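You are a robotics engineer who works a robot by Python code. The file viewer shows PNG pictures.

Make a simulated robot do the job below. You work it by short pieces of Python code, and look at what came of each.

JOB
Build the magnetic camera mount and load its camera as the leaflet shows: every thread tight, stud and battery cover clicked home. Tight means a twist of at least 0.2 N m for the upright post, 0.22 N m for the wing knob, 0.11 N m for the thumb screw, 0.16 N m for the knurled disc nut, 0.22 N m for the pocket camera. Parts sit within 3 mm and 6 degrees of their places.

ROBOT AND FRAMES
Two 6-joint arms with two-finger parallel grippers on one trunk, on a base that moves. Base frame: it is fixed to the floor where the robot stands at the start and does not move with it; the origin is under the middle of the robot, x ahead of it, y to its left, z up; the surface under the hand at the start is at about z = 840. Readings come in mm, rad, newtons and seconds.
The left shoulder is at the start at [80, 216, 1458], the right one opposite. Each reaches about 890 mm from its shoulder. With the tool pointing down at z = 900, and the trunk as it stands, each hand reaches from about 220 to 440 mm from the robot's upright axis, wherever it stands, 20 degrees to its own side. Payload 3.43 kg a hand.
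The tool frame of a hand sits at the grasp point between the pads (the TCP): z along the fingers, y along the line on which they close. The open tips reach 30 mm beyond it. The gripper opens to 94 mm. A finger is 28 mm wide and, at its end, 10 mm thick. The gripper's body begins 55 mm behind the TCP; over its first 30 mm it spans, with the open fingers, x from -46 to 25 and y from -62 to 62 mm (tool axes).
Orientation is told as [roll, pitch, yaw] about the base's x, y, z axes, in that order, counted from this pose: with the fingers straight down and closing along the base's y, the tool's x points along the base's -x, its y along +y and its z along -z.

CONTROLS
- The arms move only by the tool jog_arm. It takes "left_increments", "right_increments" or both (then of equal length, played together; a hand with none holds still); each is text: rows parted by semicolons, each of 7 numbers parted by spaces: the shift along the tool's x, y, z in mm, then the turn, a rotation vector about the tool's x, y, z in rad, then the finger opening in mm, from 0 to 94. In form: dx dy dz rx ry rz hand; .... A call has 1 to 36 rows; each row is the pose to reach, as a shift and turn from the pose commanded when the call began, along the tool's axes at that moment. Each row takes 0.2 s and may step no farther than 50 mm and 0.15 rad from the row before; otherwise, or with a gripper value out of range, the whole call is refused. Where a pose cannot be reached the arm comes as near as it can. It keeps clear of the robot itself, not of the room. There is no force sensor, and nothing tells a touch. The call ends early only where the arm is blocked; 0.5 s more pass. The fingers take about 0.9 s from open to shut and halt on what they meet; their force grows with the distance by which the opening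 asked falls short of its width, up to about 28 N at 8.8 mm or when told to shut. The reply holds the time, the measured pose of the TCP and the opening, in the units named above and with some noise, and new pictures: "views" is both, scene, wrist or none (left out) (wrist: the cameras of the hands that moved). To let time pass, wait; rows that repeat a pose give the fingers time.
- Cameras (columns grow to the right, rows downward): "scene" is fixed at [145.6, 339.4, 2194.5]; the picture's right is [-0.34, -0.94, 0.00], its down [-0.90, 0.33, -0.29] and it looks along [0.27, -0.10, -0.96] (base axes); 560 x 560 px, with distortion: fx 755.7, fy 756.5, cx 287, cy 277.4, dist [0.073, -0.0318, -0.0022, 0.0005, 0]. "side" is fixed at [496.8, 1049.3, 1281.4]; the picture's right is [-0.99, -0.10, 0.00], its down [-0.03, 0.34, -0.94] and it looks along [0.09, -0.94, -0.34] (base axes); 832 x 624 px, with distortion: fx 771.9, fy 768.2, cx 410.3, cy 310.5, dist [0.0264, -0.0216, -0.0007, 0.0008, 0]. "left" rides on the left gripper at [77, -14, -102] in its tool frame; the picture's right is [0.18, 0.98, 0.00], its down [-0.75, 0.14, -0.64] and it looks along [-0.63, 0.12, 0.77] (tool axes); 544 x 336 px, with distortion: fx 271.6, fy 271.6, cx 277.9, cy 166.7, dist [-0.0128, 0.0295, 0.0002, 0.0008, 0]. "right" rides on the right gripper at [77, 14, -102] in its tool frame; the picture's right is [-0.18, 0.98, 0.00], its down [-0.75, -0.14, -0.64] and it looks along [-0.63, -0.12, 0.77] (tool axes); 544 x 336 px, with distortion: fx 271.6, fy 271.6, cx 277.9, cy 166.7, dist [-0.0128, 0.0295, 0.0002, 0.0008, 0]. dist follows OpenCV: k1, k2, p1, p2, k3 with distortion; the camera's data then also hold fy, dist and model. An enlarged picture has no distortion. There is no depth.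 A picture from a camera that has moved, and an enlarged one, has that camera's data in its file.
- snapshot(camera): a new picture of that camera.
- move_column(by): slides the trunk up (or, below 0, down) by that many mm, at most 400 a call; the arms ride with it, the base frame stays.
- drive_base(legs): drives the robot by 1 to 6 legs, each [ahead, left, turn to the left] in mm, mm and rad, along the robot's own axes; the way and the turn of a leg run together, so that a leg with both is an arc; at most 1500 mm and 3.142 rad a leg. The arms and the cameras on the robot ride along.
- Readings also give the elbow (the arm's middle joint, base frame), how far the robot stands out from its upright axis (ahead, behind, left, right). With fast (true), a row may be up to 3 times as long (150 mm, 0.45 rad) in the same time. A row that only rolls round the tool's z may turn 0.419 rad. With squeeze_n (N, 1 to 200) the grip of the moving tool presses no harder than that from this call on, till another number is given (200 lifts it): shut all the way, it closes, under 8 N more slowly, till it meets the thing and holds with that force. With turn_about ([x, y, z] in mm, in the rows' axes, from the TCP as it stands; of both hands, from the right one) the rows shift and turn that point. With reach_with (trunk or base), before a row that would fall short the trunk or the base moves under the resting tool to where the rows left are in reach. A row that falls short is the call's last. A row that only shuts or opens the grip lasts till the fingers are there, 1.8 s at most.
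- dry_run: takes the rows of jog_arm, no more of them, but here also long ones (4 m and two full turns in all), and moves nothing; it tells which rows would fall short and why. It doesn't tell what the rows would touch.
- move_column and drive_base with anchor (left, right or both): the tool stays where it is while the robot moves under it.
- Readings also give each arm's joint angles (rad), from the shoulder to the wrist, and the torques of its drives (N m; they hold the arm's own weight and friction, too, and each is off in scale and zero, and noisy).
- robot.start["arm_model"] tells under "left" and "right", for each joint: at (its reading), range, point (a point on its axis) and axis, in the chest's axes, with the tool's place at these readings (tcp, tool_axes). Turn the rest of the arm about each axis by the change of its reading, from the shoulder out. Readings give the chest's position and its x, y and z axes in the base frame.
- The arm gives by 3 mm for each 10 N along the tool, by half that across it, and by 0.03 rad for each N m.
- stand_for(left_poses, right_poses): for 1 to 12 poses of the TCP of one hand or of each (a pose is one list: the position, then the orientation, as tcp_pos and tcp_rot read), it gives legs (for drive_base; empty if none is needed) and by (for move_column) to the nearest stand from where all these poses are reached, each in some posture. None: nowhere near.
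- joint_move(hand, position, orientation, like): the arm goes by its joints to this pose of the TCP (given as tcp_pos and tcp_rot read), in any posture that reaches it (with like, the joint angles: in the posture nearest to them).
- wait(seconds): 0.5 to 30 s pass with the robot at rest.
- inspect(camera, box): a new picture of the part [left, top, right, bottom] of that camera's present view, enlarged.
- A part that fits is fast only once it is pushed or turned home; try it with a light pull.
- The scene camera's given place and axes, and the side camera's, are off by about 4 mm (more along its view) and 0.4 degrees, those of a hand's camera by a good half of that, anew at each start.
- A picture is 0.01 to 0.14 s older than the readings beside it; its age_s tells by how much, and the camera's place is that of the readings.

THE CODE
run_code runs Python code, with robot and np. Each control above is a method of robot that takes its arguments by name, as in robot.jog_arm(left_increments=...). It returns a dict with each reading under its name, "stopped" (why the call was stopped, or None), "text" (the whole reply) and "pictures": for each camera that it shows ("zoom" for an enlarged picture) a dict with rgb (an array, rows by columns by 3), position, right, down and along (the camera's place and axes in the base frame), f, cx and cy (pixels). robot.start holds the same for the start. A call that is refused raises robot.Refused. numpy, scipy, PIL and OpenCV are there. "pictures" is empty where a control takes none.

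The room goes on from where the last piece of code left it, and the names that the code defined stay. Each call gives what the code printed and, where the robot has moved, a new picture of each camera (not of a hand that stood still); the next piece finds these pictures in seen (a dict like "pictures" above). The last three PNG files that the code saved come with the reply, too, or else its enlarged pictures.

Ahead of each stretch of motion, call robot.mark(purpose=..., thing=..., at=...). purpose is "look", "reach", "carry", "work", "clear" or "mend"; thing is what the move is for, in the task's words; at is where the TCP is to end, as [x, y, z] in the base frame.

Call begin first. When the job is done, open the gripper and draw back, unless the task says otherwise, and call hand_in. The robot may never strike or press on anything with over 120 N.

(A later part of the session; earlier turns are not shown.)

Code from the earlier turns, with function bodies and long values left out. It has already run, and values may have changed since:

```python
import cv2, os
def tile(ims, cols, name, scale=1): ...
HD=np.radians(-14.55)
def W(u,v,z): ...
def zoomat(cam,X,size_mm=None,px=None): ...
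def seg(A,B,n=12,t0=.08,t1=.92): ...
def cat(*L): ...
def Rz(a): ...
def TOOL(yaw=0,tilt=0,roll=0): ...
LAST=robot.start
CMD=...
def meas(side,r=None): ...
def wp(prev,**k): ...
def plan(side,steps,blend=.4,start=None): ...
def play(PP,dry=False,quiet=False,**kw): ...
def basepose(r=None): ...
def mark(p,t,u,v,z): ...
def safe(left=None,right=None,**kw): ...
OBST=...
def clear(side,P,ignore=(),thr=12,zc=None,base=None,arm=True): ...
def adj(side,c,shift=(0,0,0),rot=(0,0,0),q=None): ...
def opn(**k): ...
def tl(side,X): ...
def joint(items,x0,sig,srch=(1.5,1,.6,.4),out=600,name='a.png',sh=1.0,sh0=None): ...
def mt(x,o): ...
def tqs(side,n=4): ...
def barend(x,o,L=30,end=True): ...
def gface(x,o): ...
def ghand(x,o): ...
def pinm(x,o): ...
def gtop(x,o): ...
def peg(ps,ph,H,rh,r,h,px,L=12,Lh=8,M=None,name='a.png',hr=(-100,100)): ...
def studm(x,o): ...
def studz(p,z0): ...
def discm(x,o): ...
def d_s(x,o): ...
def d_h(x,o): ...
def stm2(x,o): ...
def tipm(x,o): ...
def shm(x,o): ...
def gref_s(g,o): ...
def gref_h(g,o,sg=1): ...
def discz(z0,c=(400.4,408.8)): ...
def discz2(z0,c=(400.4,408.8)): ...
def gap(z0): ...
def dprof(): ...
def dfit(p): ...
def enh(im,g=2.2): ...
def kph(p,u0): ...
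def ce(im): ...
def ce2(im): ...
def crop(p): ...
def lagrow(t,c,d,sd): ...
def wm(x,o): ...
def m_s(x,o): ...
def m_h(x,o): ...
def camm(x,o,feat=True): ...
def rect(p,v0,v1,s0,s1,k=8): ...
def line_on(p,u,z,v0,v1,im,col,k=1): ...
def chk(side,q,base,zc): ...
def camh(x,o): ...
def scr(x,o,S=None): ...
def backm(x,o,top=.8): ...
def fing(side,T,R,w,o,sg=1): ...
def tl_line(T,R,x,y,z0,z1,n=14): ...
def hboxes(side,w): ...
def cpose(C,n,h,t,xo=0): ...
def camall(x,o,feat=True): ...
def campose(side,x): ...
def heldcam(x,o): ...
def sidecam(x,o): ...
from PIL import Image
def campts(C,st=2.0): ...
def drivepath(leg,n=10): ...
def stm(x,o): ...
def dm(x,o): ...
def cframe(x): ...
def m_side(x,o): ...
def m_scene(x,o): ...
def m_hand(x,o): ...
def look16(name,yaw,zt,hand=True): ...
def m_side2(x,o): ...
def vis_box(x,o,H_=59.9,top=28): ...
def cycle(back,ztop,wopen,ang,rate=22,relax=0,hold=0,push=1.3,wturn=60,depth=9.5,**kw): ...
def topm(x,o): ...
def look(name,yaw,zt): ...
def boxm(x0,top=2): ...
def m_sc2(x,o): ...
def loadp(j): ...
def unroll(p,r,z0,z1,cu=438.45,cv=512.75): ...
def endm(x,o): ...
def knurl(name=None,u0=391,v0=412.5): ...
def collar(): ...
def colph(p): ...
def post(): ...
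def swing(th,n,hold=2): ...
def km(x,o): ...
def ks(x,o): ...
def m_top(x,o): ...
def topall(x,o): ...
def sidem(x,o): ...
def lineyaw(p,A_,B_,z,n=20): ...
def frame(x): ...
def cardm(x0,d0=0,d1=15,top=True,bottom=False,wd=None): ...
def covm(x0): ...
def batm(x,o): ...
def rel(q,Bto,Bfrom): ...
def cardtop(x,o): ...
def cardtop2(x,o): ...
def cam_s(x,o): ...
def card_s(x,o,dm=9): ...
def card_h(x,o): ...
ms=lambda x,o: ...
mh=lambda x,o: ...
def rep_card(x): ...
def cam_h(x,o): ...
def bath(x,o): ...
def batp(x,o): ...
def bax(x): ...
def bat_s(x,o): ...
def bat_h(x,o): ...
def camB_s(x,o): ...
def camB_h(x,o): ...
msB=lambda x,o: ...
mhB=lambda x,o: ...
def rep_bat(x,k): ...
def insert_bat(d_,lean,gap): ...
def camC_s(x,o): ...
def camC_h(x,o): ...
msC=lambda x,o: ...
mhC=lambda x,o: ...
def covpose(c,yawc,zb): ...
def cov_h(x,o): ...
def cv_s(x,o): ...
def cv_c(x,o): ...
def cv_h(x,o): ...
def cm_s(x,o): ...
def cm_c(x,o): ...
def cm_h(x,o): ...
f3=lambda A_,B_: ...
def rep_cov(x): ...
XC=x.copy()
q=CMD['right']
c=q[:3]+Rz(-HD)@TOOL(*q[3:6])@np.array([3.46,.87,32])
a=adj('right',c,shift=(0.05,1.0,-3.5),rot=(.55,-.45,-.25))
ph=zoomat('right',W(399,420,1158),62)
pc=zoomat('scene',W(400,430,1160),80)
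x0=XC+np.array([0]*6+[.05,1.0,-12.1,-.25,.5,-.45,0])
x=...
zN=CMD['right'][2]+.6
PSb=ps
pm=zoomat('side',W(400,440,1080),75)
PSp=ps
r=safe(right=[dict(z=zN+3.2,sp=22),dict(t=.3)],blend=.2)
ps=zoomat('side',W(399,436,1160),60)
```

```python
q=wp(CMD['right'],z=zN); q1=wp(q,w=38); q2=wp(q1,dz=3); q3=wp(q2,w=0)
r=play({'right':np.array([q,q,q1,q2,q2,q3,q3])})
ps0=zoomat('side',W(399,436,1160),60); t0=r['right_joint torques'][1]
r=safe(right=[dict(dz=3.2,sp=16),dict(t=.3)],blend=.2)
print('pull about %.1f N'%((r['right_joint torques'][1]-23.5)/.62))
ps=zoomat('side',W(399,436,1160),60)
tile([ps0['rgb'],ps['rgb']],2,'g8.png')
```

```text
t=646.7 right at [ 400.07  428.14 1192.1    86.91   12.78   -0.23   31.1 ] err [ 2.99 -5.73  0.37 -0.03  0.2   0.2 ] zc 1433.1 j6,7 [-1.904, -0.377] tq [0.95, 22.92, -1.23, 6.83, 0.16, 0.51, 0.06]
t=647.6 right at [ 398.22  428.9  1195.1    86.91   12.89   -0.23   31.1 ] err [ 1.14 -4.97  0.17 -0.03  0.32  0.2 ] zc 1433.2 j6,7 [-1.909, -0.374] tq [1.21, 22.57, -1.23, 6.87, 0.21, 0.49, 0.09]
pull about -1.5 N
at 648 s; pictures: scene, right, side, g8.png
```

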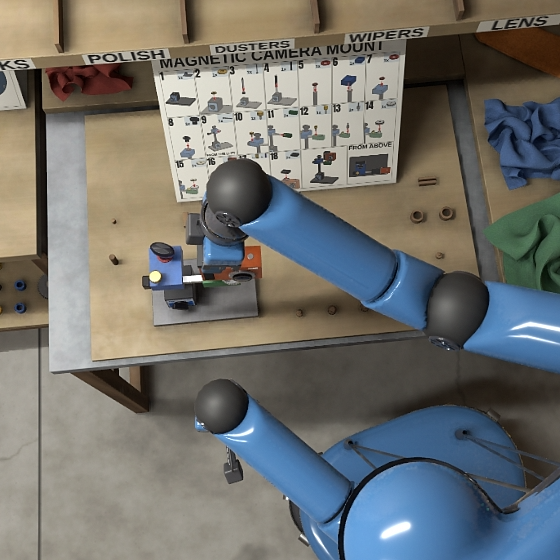

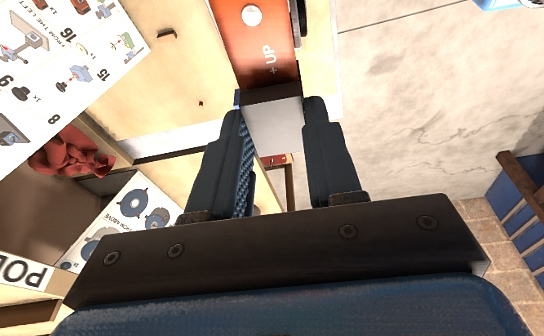

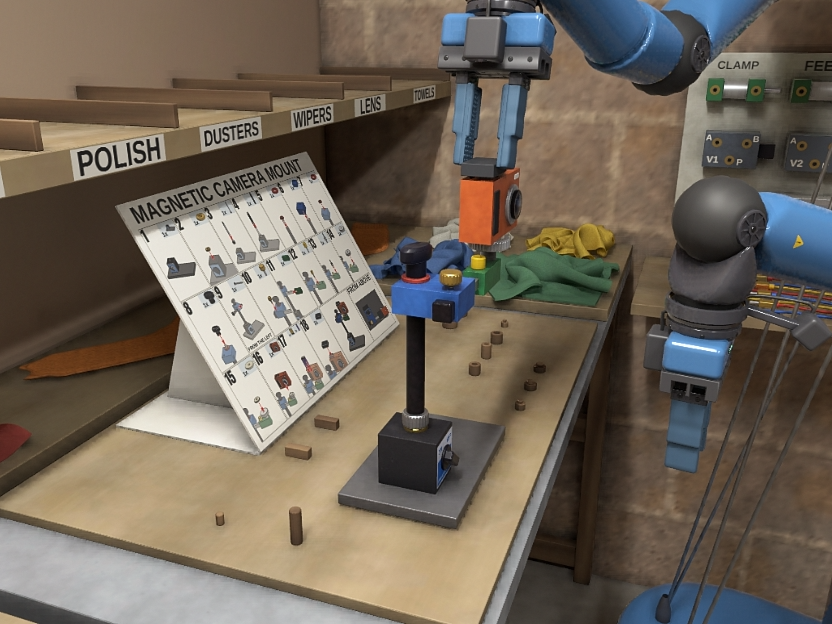

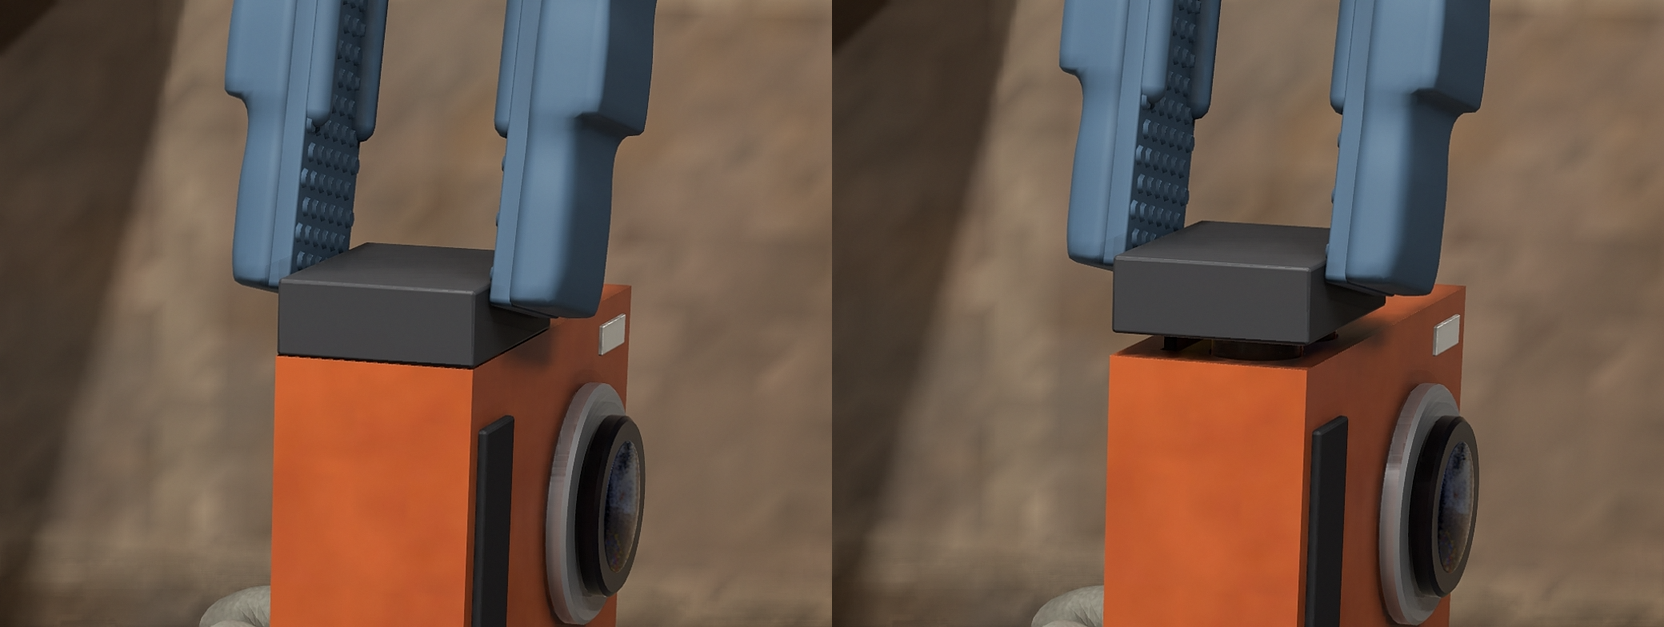

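```python
mark('mend','battery cover',399,428.5,1192)
r=safe(right=[dict(dz=8,sp=30),dict(t=.3)],blend=.2)
ps=zoomat('side',W(399,436,1165),60); ph=zoomat('right',W(399,428,1165),62); pc=zoomat('scene',W(400,430,1160),80)
x0=[398.8,408.7,1155,-92.5,0,.2,399.6,433,1177.6,-2.6,0,0,11.1]
x=joint([(ps,f3(cm_s,cv_s)),(pc,f3(cm_c,cv_c)),(ph,f3(cm_h,cv_h))],x0,[.7,.5,.2,.5,.3,.3,2,2,2,1,1,1,.1],srch=(1.5,1,.7,.5,.35),name='g9.png',sh=2,out=650)
s_,b_=rep_cov(x); XC=x.copy(); eb=tl('right',b_); print('bottom in tool',eb)
```

```text
t=648.5 right at [ 398.69  427.88 1204.2    86.8    12.78   -0.11   31.1 ] err [ 1.61 -5.99  1.27 -0.14  0.2   0.32] zc 1433.1 j6,7 [-1.927, -0.374] tq [1.04, 23.48, -1.26, 6.56, 0.16, 0.52, 0.07]
fit [ 398.41  408.73 1154.97  -92.81    0.27    0.23  399.14  434.41 1178.82   -2.66   -0.58    0.4    11.24] shift {'right': array([-1.09, -1.64,  0.17])} rms 0.11 (194, 211)
place [ 399.59  432.71 1155.07] cover bottom [ 399.06  434.3  1167.58] diff [  0.54  -1.6  -12.51] lean cover [0.42 0.56] lean cam [-0.28 -0.22] yaw diff -0.1572088752093448
bottom in tool [ 2.12  0.56 35.61]
at 649 s; pictures: scene, right, side, g9.png
```

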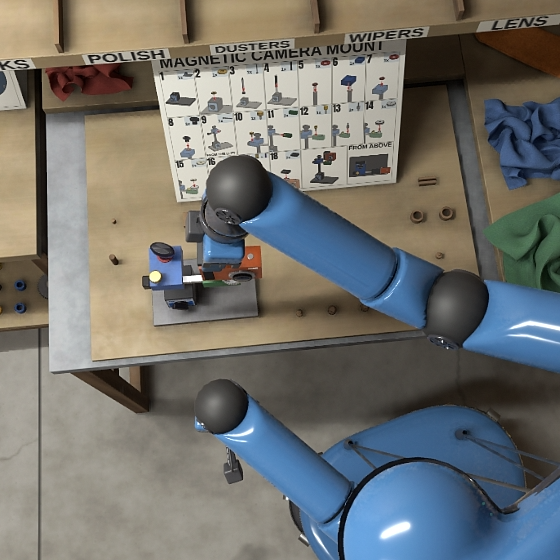

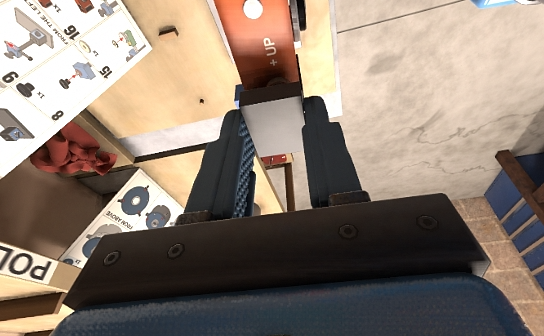

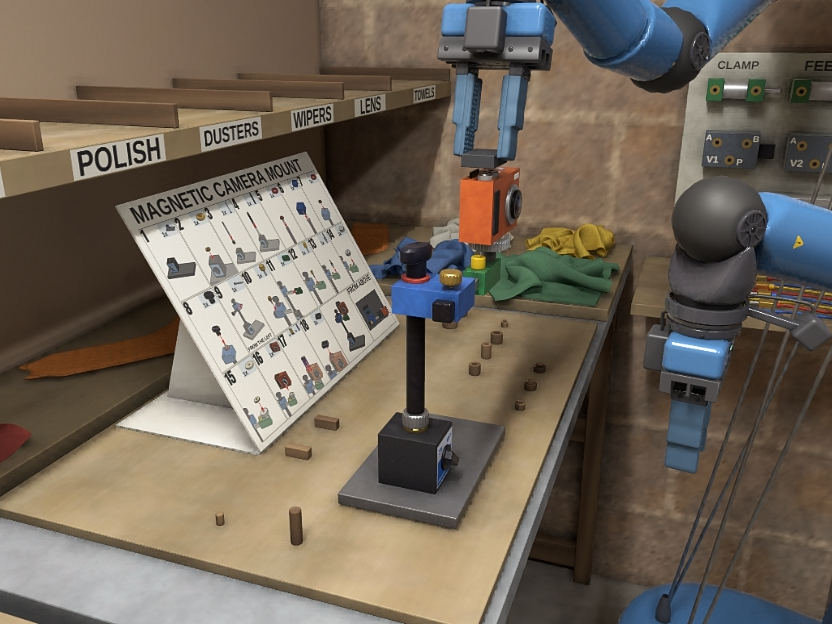

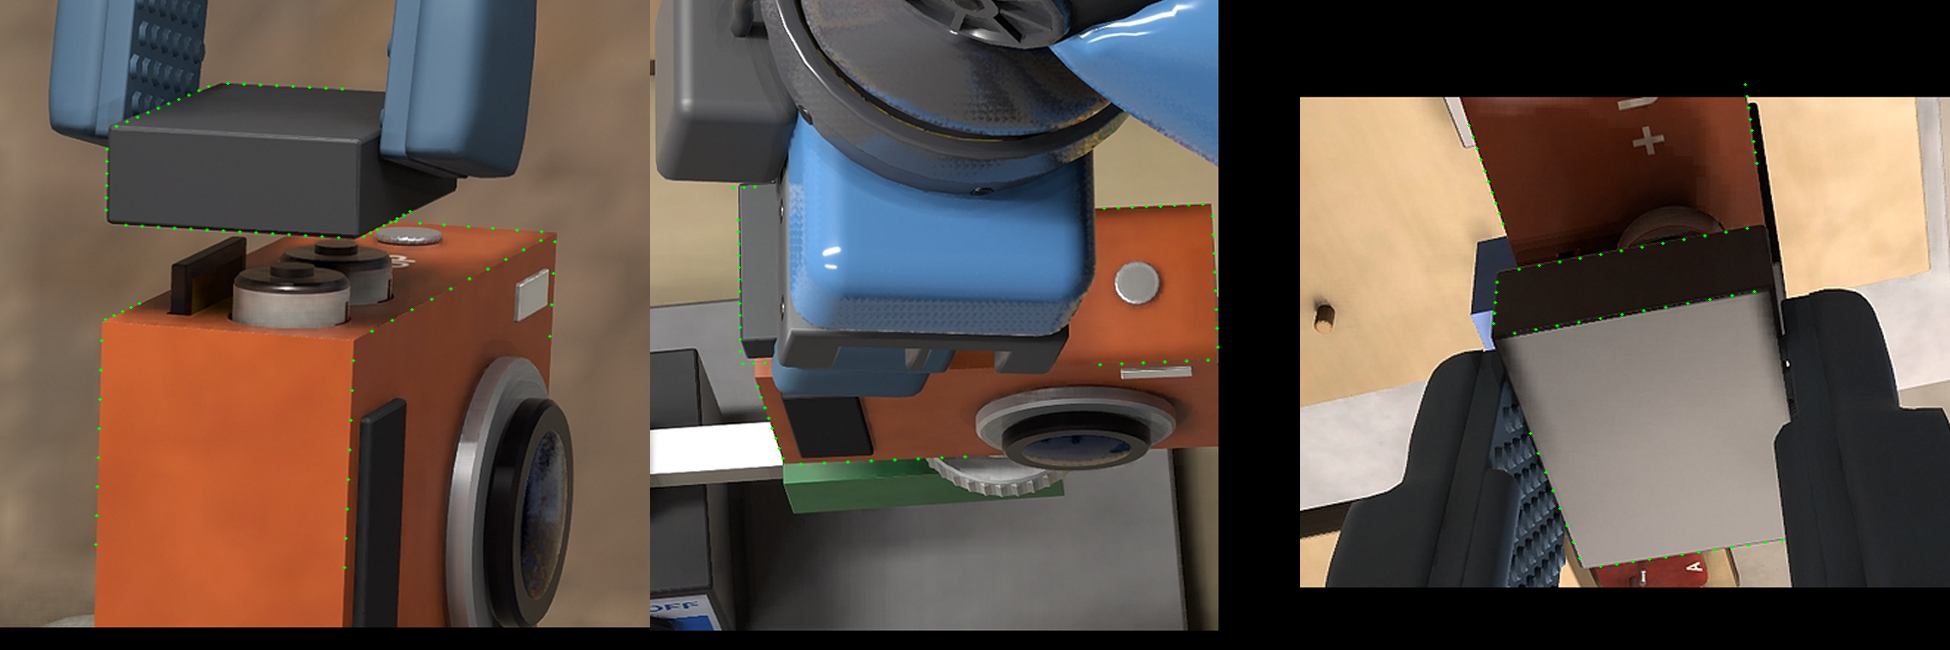

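```python
mark('work','battery cover',399,427,1186)
r=safe(right=[dict(du=.45,dv=-1.55,dz=-4,sp=20),dict(dz=-6.8,sp=20),dict(t=.3)],blend=.2)
def lookcov(x0,name):
    ps=zoomat('side',W(399,436,1160),60); pc=zoomat('scene',W(400,430,1160),80)
    def cm_s2(x,o):
        K,R,c=frame(x)
        return cat(seg(K(-45,16,0),K(-45,16,40),10),seg(K(-45,-16,0),K(-45,-16,40),10),seg(K(45,-16,0),K(45,-16,15),4),seg(K(-45,-16,0),K(-45,16,0),10))
    x=joint([(ps,f3(cm_s2,cv_s)),(pc,f3(cm_c,cv_c))],x0,[.5,.4,.4,.3,.3,.3,1,1,1.5,.4,.3,.3,.05],srch=(1,.7,.5,.35),name=name,sh=2,out=750)
    rep_cov(x); lookcov.ps=ps; lookcov.pc=pc; return x
x=lookcov(XC+np.array([0]*6+[.45,-1.55,-10.8,0,0,0,0]),'h1.png'); XD=x.copy()
```

```text
t=650.0 right at [ 398.24  426.84 1192.2    86.91   12.89   -0.11   31.1 ] err [ 0.7  -5.49  0.07 -0.03  0.32  0.32] zc 1433.1 j6,7 [-1.913, -0.377] tq [1.33, 22.77, -1.27, 6.58, 0.05, 0.19, 0.06]
fit [ 398.5   408.44 1155.28  -92.86    0.16    0.26  399.29  432.36 1168.26   -2.99    0.06    0.23   11.23] shift {} rms 0.10 (125, 136)
place [ 399.7   432.41 1155.39] cover bottom [ 399.24  432.38 1157.03] diff [ 0.45  0.03 -1.64] lean cover [ 0.22 -0.08] lean cam [-0.17 -0.25] yaw diff 0.13427382987713354
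at 650 s; pictures: scene, right, side, h1.png
```

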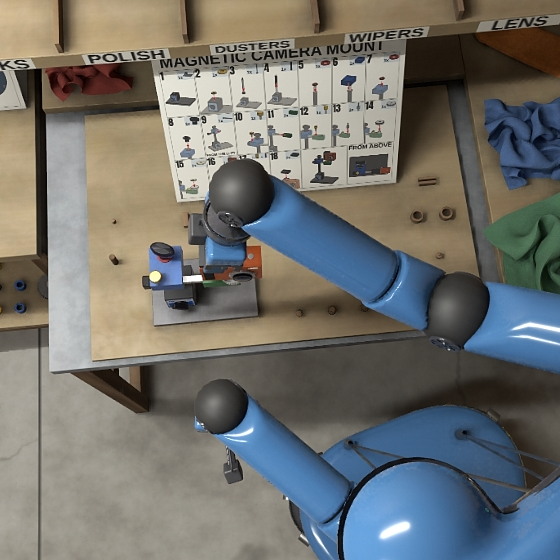

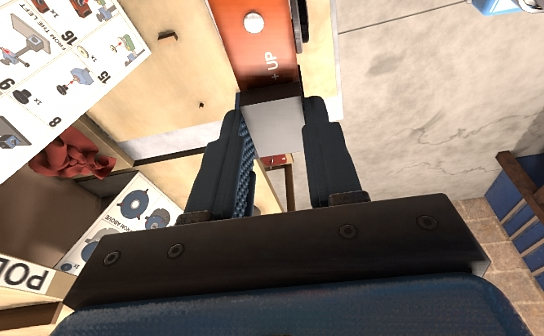

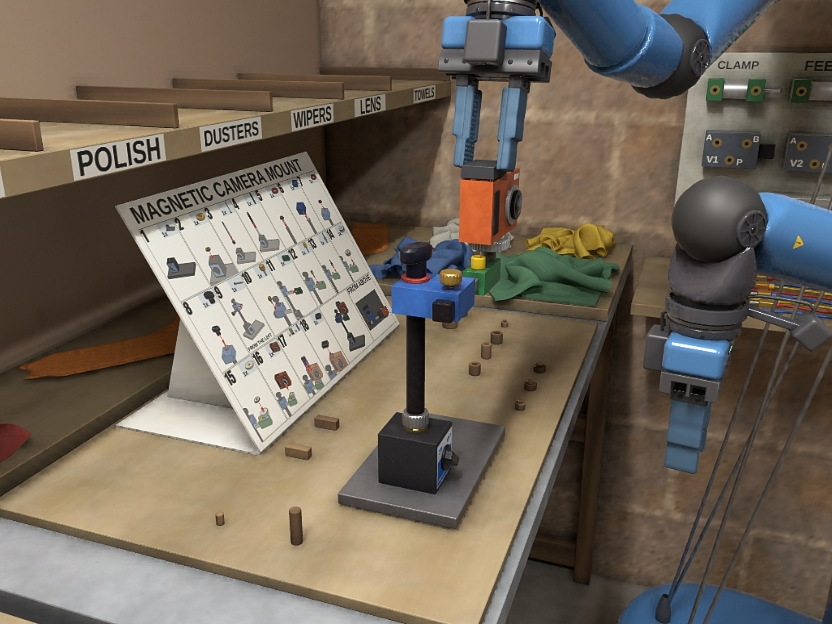

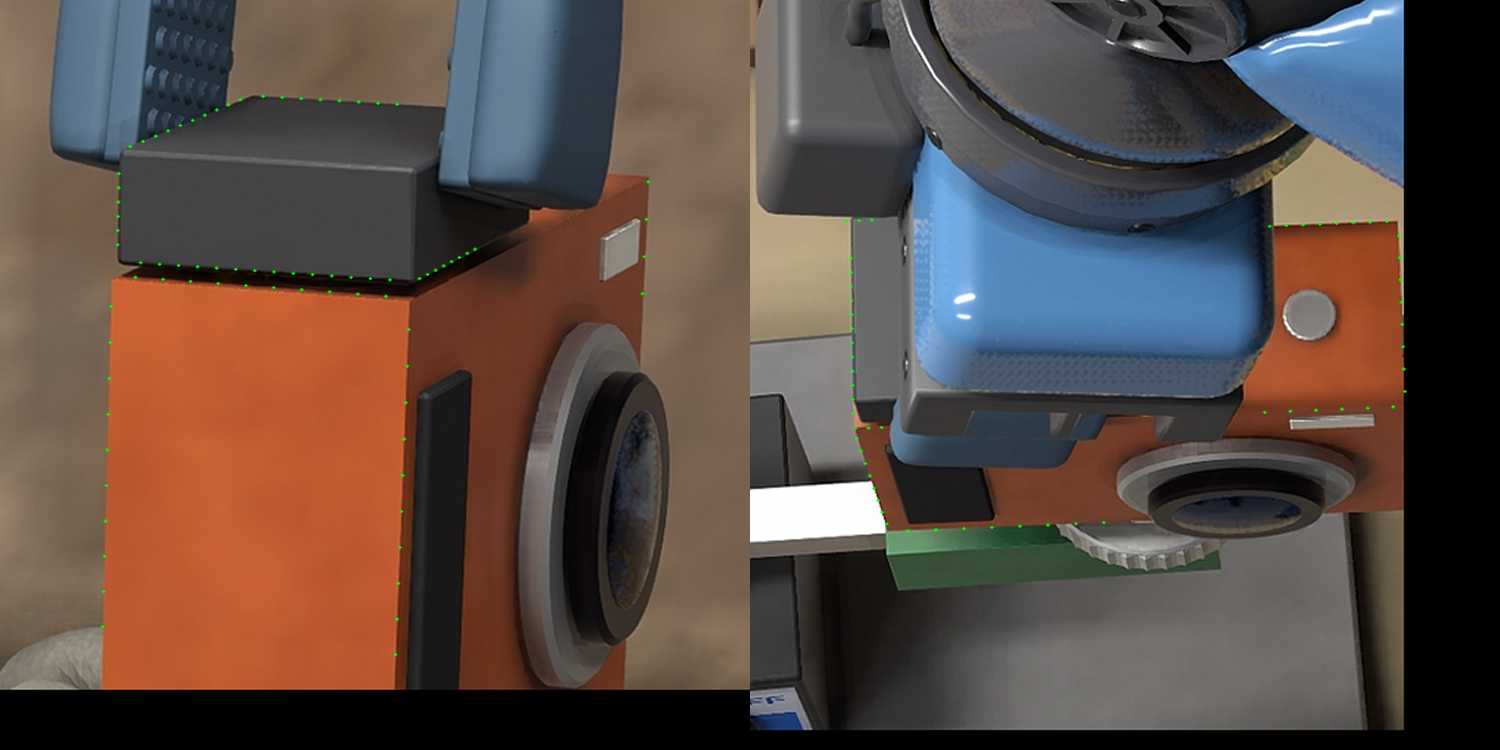

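```python
zN=CMD['right'][2]-1.8; PS_a=lookcov.ps
r=safe(right=[dict(du=.35,dz=-.8,t=.2),dict(dz=-12.4,sp=16),dict(t=.3)],blend=.2)
print('force about %.1f N'%((22.9-r['right_joint torques'][1])/.62))
x=lookcov(XD+np.array([0,0,-.4,0,0,0,.35,0,-2.1,0,0,0,0]),'h2.png')
tile([PS_a['rgb'],lookcov.ps['rgb']],2,'h3.png')
```

```text
t=651.6 right at [ 399.28  427.21 1191.5    86.91   13.35   -0.63   31.1 ] err [ 1.39 -5.11 12.57 -0.03  0.78 -0.2 ] zc 1433.8 j6,7 [-1.897, -0.38] tq [1.04, 8.68, -1.25, 0.6, -0.31, -0.84, 0.09]
force about 22.9 N
fit [ 398.41  408.03 1154.71  -92.75    0.36    0.12  399.05  432.97 1166.27   -2.91   -0.13   -0.26   11.28] shift {} rms 0.10 (121, 136)
place [ 399.56  432.   1154.76] cover bottom [ 399.1   432.94 1154.99] diff [ 0.45 -0.94 -0.23] lean cover [-0.25  0.14] lean cam [-0.37 -0.1 ] yaw diff 0.15969815514243502
at 652 s; pictures: scene, side, h2.png, h3.png
```

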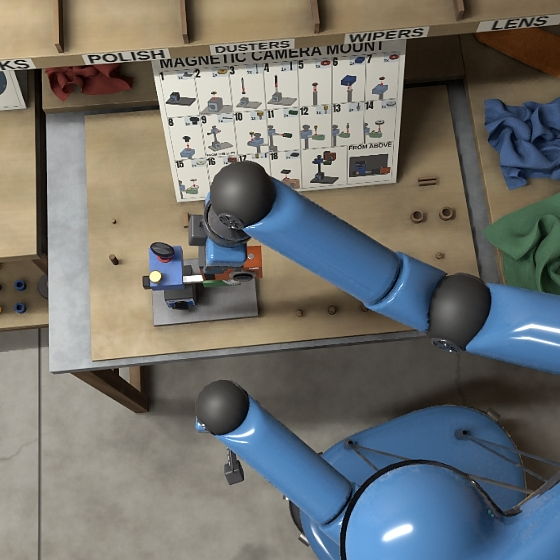

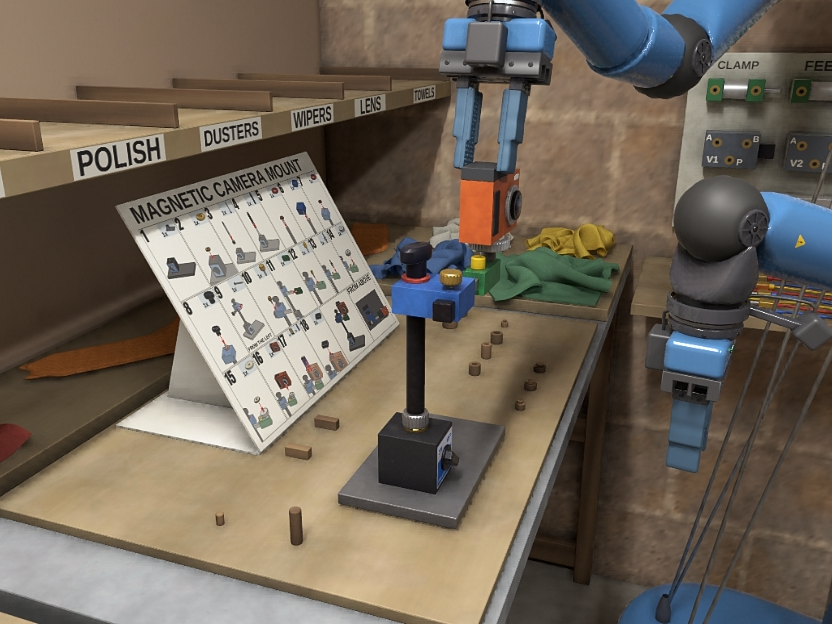

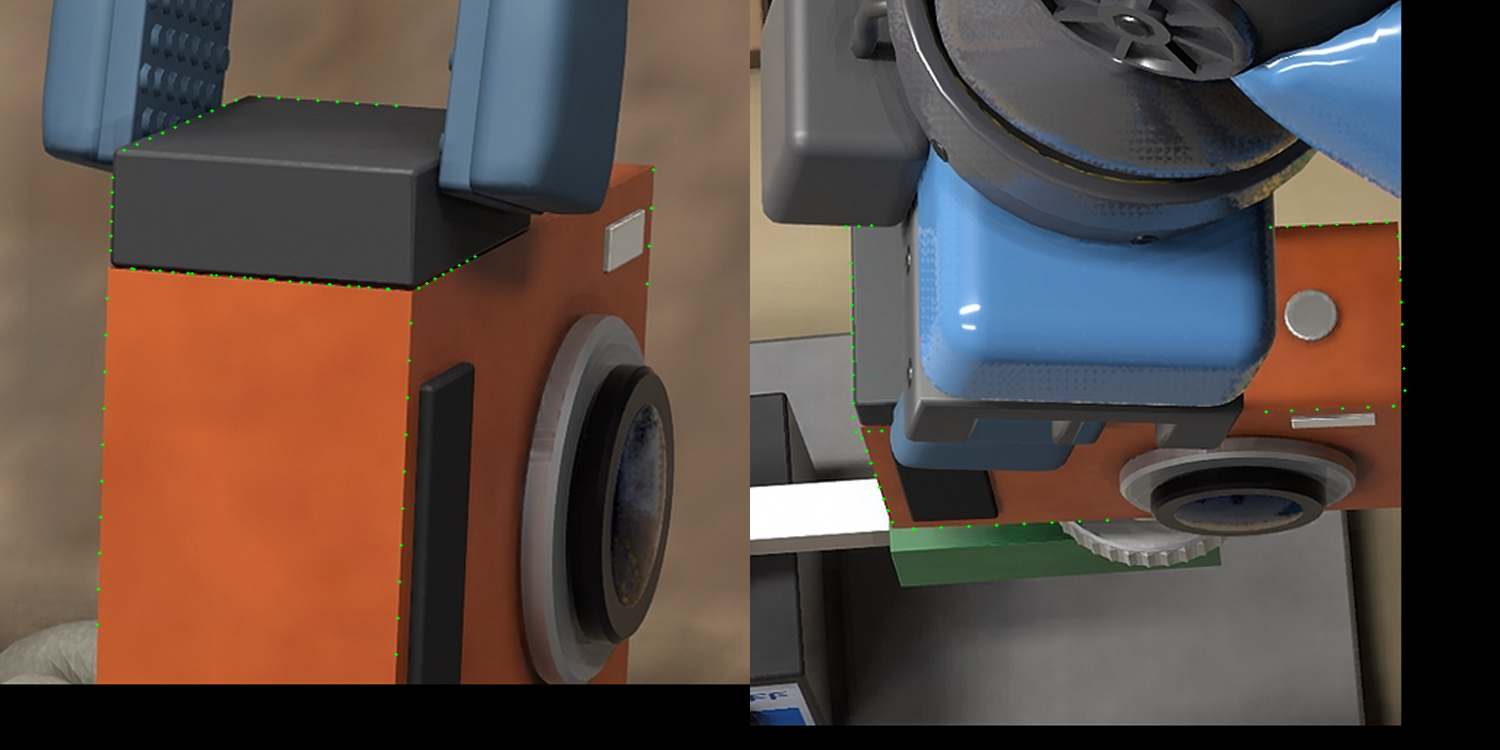

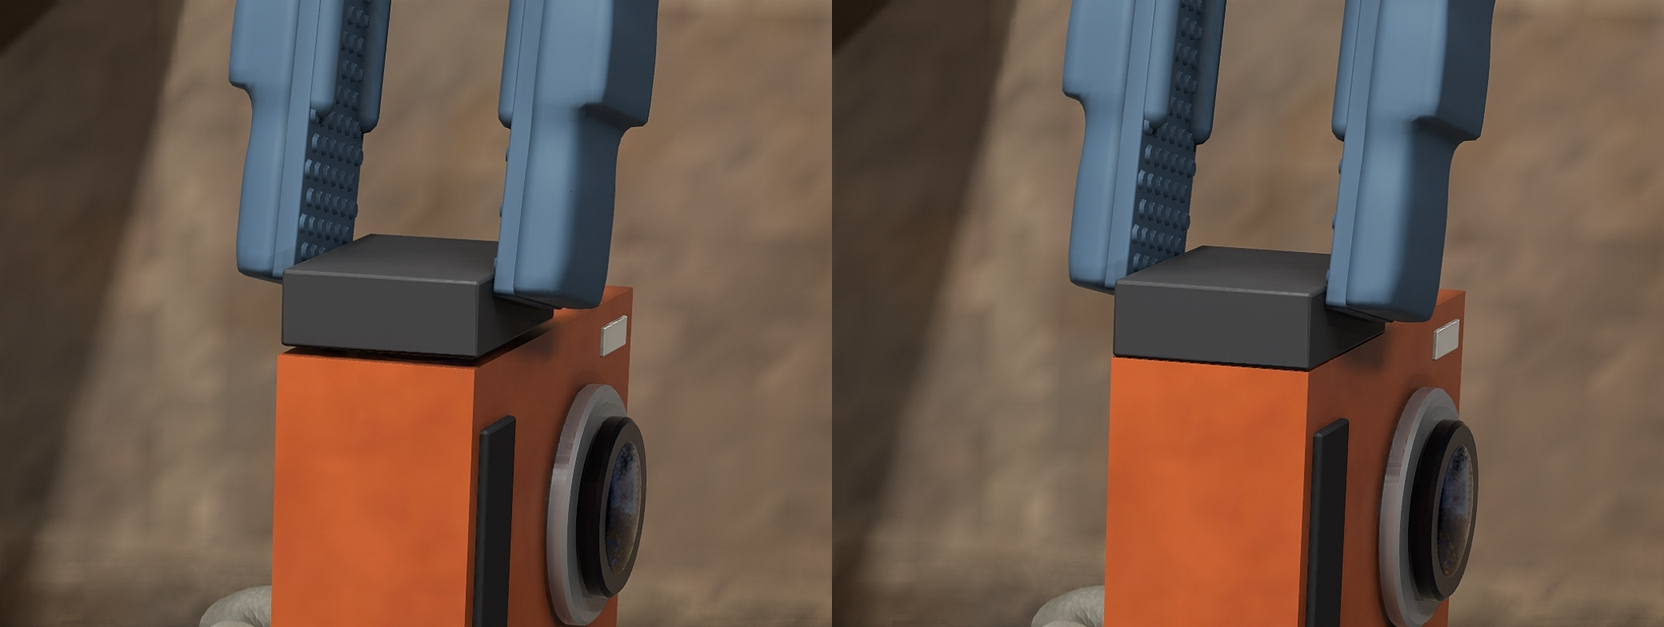

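```python
PS_b=lookcov.ps
def pullF(r): tq=r['right_joint torques']; return ((tq[1]-23.0)/.62*.6+(tq[3]-6.7)/.3*.4)
r=safe(right=[dict(z=1190.7,sp=18),dict(t=.3)],blend=.3); print('pull %.1f N'%pullF(r)); ims=[zoomat('side',W(399,436,1160),60)['rgb']]
for k in range(2):
    if pullF(r)>2.8: break
    r=play({'right':np.array([wp(CMD['right'],dz=.45),wp(CMD['right'],dz=.9),wp(CMD['right'],dz=.9)])}); print('z',CMD['right'][2],'pull %.1f N'%pullF(r)); ims.append(zoomat('side',W(399,436,1160),60)['rgb'])
tile([i[200:450,200:680] for i in [PS_b['rgb']]+ims],2,'h4.png',scale=1.6)
```

```text
t=653.1 right at [ 400.34  428.31 1190.1    86.8    12.95   -0.17   31.1 ] err [ 2.45 -4.01 -0.6  -0.14  0.38  0.26] zc 1433.6 j6,7 [-1.908, -0.379] tq [1.48, 21.7, -1.25, 6.43, -0.1, -0.05, 0.1]
pull -1.6 N
t=653.8 right at [ 400.43  428.34 1190.2    86.8    12.89   -0.17   31.1 ] err [ 2.55 -3.99 -1.4  -0.14  0.32  0.26] zc 1433.6 j6,7 [-1.908, -0.379] tq [1.53, 23.22, -1.23, 6.52, -0.04, -0.07, 0.11]
z 1191.6000000000001 pull -0.0 N
t=654.5 right at [ 400.7   428.51 1190.4    86.91   12.66   -0.29   31.1 ] err [ 2.81 -3.81 -2.1  -0.03  0.09  0.14] zc 1433.6 j6,7 [-1.909, -0.379] tq [1.58, 24.91, -1.26, 7.51, -0.05, 0.38, 0.06]
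z 1192.5000000000002 pull 2.9 N
at 655 s; pictures: scene, side, h4.png
```

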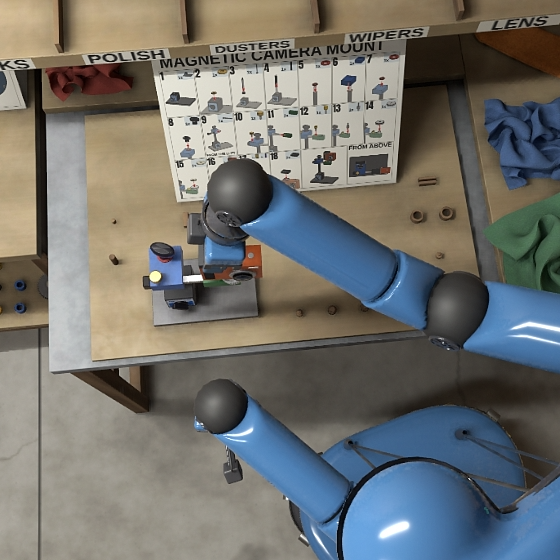

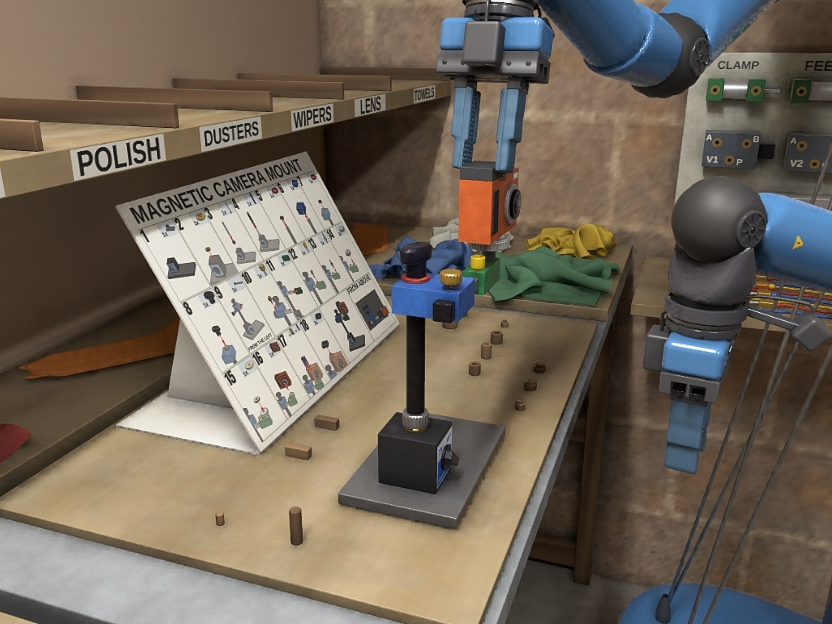

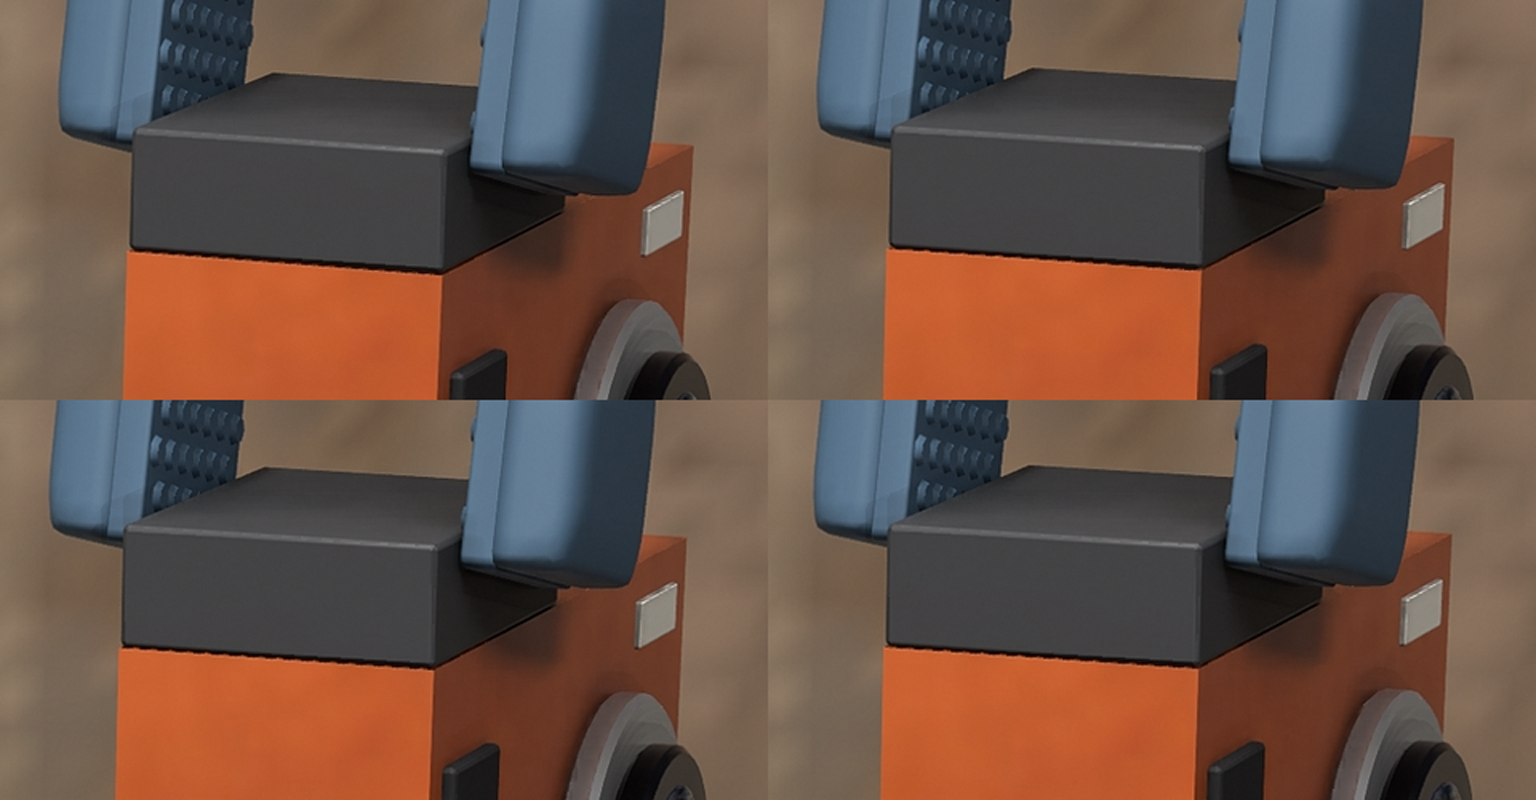

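```python
import inspect as _i
print(CMD)
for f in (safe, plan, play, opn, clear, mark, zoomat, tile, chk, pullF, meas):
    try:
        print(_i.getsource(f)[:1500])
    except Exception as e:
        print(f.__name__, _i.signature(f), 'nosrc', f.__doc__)
print({k:(np.round(v.min(0)),np.round(v.max(0))) for k,v in OBST.items()})
```

```text
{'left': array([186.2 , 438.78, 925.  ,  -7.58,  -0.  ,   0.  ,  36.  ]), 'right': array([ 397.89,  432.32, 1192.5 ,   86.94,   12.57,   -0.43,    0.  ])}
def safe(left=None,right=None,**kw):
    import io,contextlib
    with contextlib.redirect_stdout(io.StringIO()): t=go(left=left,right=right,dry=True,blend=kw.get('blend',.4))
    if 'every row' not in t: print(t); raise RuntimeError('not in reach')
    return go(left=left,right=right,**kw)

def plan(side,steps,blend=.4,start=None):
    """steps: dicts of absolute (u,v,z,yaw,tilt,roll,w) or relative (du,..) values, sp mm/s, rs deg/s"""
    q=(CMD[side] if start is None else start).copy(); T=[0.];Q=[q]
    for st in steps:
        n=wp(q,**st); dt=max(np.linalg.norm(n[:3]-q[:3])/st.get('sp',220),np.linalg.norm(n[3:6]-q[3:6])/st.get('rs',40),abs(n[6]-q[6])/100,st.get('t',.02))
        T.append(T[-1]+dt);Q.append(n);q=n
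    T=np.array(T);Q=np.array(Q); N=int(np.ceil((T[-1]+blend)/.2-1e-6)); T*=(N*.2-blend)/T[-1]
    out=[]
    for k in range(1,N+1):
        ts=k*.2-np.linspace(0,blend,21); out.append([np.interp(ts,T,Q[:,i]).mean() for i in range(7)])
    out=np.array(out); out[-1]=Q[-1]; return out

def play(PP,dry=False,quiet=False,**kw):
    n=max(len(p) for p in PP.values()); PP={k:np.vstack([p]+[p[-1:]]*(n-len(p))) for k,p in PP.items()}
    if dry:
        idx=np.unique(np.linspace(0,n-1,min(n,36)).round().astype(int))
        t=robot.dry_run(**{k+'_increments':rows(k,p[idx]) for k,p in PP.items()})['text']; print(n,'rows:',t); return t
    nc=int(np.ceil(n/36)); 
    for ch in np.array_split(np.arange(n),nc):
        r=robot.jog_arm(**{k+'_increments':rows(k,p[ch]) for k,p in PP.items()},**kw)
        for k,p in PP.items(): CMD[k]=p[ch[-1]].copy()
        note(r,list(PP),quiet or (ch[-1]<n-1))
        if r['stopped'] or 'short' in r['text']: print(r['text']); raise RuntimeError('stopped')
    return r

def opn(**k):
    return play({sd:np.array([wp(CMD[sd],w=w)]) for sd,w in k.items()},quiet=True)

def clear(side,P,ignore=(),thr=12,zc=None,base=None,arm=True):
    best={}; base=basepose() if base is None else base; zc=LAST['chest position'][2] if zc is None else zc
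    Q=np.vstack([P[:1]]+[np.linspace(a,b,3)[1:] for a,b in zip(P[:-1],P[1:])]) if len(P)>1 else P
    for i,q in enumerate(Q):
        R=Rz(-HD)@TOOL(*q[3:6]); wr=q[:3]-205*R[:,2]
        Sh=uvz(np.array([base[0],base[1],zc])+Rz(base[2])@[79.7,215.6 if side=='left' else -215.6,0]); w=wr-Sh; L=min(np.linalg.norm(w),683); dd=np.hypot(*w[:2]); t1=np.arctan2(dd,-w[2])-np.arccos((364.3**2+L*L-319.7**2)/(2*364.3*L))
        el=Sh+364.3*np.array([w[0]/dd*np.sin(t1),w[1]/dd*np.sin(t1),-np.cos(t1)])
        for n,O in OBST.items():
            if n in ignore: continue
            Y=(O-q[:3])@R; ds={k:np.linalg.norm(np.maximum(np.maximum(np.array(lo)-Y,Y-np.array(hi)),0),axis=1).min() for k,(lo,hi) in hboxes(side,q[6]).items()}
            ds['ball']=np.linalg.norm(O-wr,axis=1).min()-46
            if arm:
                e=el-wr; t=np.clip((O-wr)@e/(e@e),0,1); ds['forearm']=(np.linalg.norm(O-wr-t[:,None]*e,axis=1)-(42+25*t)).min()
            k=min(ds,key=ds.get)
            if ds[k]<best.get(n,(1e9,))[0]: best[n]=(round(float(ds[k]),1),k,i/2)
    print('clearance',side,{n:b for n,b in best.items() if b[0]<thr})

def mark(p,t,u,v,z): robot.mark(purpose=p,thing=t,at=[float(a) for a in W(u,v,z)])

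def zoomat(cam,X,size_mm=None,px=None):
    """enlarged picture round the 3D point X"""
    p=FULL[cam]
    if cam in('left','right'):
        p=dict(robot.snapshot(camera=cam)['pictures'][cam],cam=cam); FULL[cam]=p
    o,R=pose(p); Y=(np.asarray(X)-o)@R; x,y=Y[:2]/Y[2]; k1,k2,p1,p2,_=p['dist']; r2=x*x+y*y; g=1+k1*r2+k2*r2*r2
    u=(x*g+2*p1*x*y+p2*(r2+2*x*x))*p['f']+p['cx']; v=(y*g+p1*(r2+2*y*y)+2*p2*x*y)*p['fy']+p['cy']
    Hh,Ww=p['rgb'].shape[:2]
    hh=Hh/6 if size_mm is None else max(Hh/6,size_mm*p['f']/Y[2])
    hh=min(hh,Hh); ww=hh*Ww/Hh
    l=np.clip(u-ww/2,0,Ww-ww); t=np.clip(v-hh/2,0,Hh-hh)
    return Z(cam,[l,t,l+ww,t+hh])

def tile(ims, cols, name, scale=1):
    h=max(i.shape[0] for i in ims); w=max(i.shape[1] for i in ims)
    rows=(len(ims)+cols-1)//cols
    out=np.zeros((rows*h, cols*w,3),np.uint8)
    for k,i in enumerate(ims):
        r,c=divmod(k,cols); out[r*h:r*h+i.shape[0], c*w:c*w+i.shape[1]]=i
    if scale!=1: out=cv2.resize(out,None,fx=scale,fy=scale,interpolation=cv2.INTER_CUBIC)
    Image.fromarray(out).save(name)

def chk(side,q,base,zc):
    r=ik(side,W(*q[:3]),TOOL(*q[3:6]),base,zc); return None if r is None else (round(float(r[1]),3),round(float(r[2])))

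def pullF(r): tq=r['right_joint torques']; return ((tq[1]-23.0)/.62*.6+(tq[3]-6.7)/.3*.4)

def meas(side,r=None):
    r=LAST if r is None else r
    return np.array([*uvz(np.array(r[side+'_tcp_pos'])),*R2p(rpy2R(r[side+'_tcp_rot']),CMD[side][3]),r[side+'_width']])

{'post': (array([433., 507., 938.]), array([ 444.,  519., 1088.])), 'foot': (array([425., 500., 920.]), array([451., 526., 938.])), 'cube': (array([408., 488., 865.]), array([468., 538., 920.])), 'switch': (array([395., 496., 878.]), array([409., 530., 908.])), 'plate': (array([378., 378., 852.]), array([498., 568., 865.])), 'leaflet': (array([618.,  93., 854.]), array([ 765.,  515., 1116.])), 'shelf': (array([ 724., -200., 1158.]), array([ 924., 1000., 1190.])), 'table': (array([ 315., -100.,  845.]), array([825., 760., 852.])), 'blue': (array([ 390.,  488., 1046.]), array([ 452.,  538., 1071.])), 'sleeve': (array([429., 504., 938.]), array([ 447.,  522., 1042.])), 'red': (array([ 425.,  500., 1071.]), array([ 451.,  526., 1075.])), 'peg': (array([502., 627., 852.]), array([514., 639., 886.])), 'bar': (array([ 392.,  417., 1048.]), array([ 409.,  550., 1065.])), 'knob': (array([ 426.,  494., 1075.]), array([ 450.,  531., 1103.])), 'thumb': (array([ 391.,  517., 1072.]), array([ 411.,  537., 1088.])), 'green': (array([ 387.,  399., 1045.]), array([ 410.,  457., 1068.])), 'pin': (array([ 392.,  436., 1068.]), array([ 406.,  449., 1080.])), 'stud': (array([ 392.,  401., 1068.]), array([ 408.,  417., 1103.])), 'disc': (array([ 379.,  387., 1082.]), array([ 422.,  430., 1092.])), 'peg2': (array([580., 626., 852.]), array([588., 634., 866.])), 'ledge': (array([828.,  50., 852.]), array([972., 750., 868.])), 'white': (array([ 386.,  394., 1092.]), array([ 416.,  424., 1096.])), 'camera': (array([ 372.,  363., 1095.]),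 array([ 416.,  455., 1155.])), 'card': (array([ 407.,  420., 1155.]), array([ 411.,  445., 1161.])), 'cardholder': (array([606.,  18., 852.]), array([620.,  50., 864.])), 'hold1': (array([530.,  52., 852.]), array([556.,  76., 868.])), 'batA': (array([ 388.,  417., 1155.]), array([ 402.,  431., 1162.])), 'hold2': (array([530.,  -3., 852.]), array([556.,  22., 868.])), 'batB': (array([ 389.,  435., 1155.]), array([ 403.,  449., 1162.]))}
at 655 s; pictures: none, as the robot has not moved
```

```python
g=np.stack(np.meshgrid(np.linspace(384,414,8),np.linspace(415,452,8),np.linspace(1155,1166.5,3)),-1).reshape(-1,3)
OBST['cover']=g
q0=wp(CMD['right'],z=1190.5,w=50)
ret=[dict(z=1210,sp=90),dict(u=470,v=395,z=1205,sp=200),dict(u=545,v=280,z=1150,yaw=70,sp=220)]
P=plan('right',ret,start=q0)
print(np.round(P,1))
clear('right',np.vstack([q0,P]),thr=40)
zc=LAST['chest position'][2]
for q in P: print(chk('right',q,basepose(),zc))
play({'right':np.vstack([q0,P])},dry=True)
```

```text
[[ 397.9  432.3 1194.9   86.9   12.6   -0.4   50. ]
 [ 403.9  429.2 1203.7   86.9   12.6   -0.4   50. ]
 [ 425.5  418.  1207.9   86.9   12.6   -0.4   50. ]
 [ 456.6  399.6 1204.4   86.4   12.6   -0.4   50. ]
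 [ 482.5  374.4 1194.9   83.8   12.6   -0.4   50. ]
 [ 503.7  343.3 1180.3   79.3   12.6   -0.4   50. ]
 [ 524.3  311.7 1165.1   74.7   12.6   -0.4   50. ]
 [ 539.6  288.3 1154.    71.2   12.6   -0.4   50. ]
 [ 545.   280.  1150.    70.    12.6   -0.4   50. ]]
clearance right {'camera': (8.4, 'f-', 0.0), 'card': (13.0, 'f-', 0.0), 'batA': (11.3, 'f+', 2.5), 'batB': (14.3, 'f+', 1.5), 'cover': (7.0, 'f+', 2.5)}
(0.107, 616)
(0.09, 616)
(0.081, 616)
(0.084, 616)
(0.076, 610)
(0.063, 598)
(0.06, 587)
(0.063, 581)
(0.065, 579)
10 rows: every row is in reach
at 655 s; pictures: scene, side
```

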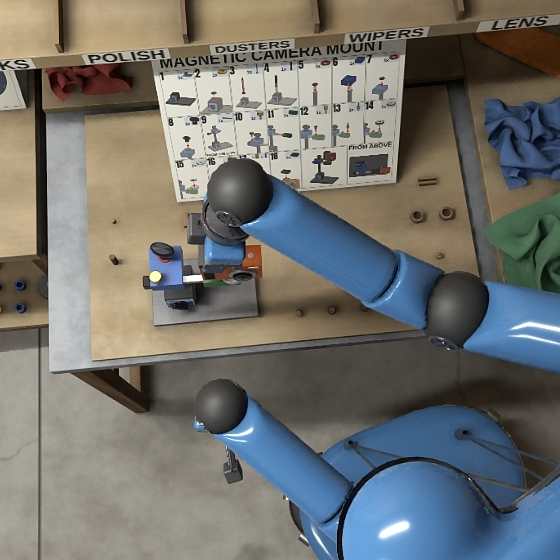

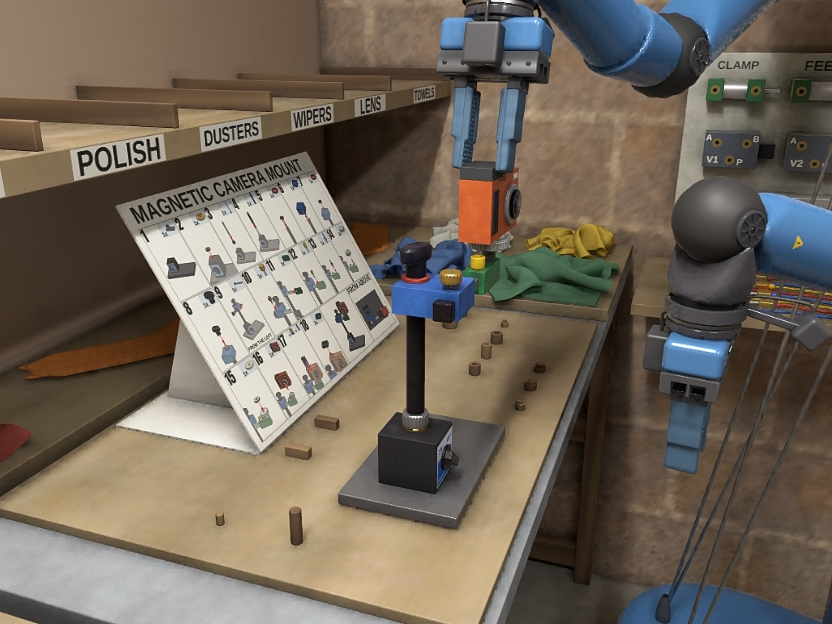

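```python
mark('clear','battery cover',545,280,1150)
q1=wp(CMD['right'],z=1189.8)
play({'right':np.array([wp(CMD['right'],z=1191),q1])},quiet=True)
opn(right=50)
print(np.round(meas('right'),1))
P=plan('right',[dict(z=1212,sp=60),dict(u=470,v=395,z=1207,sp=200),dict(u=545,v=280,z=1150,yaw=70,sp=220)])
clear('right',P,thr=20)
t=play({'right':P},dry=True)
if 'every row' in t:
    r=play({'right':P})
    print(np.round(meas('right'),1))
```

```text
[ 401.3  427.1 1189.4   86.9   12.5   -0.3   50.2]
clearance right {'camera': (9.5, 'f-', 0.0), 'card': (13.0, 'f-', 0.0), 'batA': (14.6, 'f+', 2.5), 'batB': (15.2, 'f+', 0.0), 'cover': (8.7, 'f-', 0.0)}
10 rows: every row is in reach
t=658.4 right at [ 549.22  273.45 1150.7    70.13   12.55   -0.17   50.2 ] err [ 4.22 -6.55  0.7   0.13 -0.02  0.26] zc 1433.6 j6,7 [-1.951, -0.417] tq [0.88, 21.18, -1.26, 6.71, 0.24, 0.5, 0.02]
[ 549.2  273.4 1150.7   70.1   12.5   -0.2   50.2]
at 658 s; pictures: scene, right, side
```

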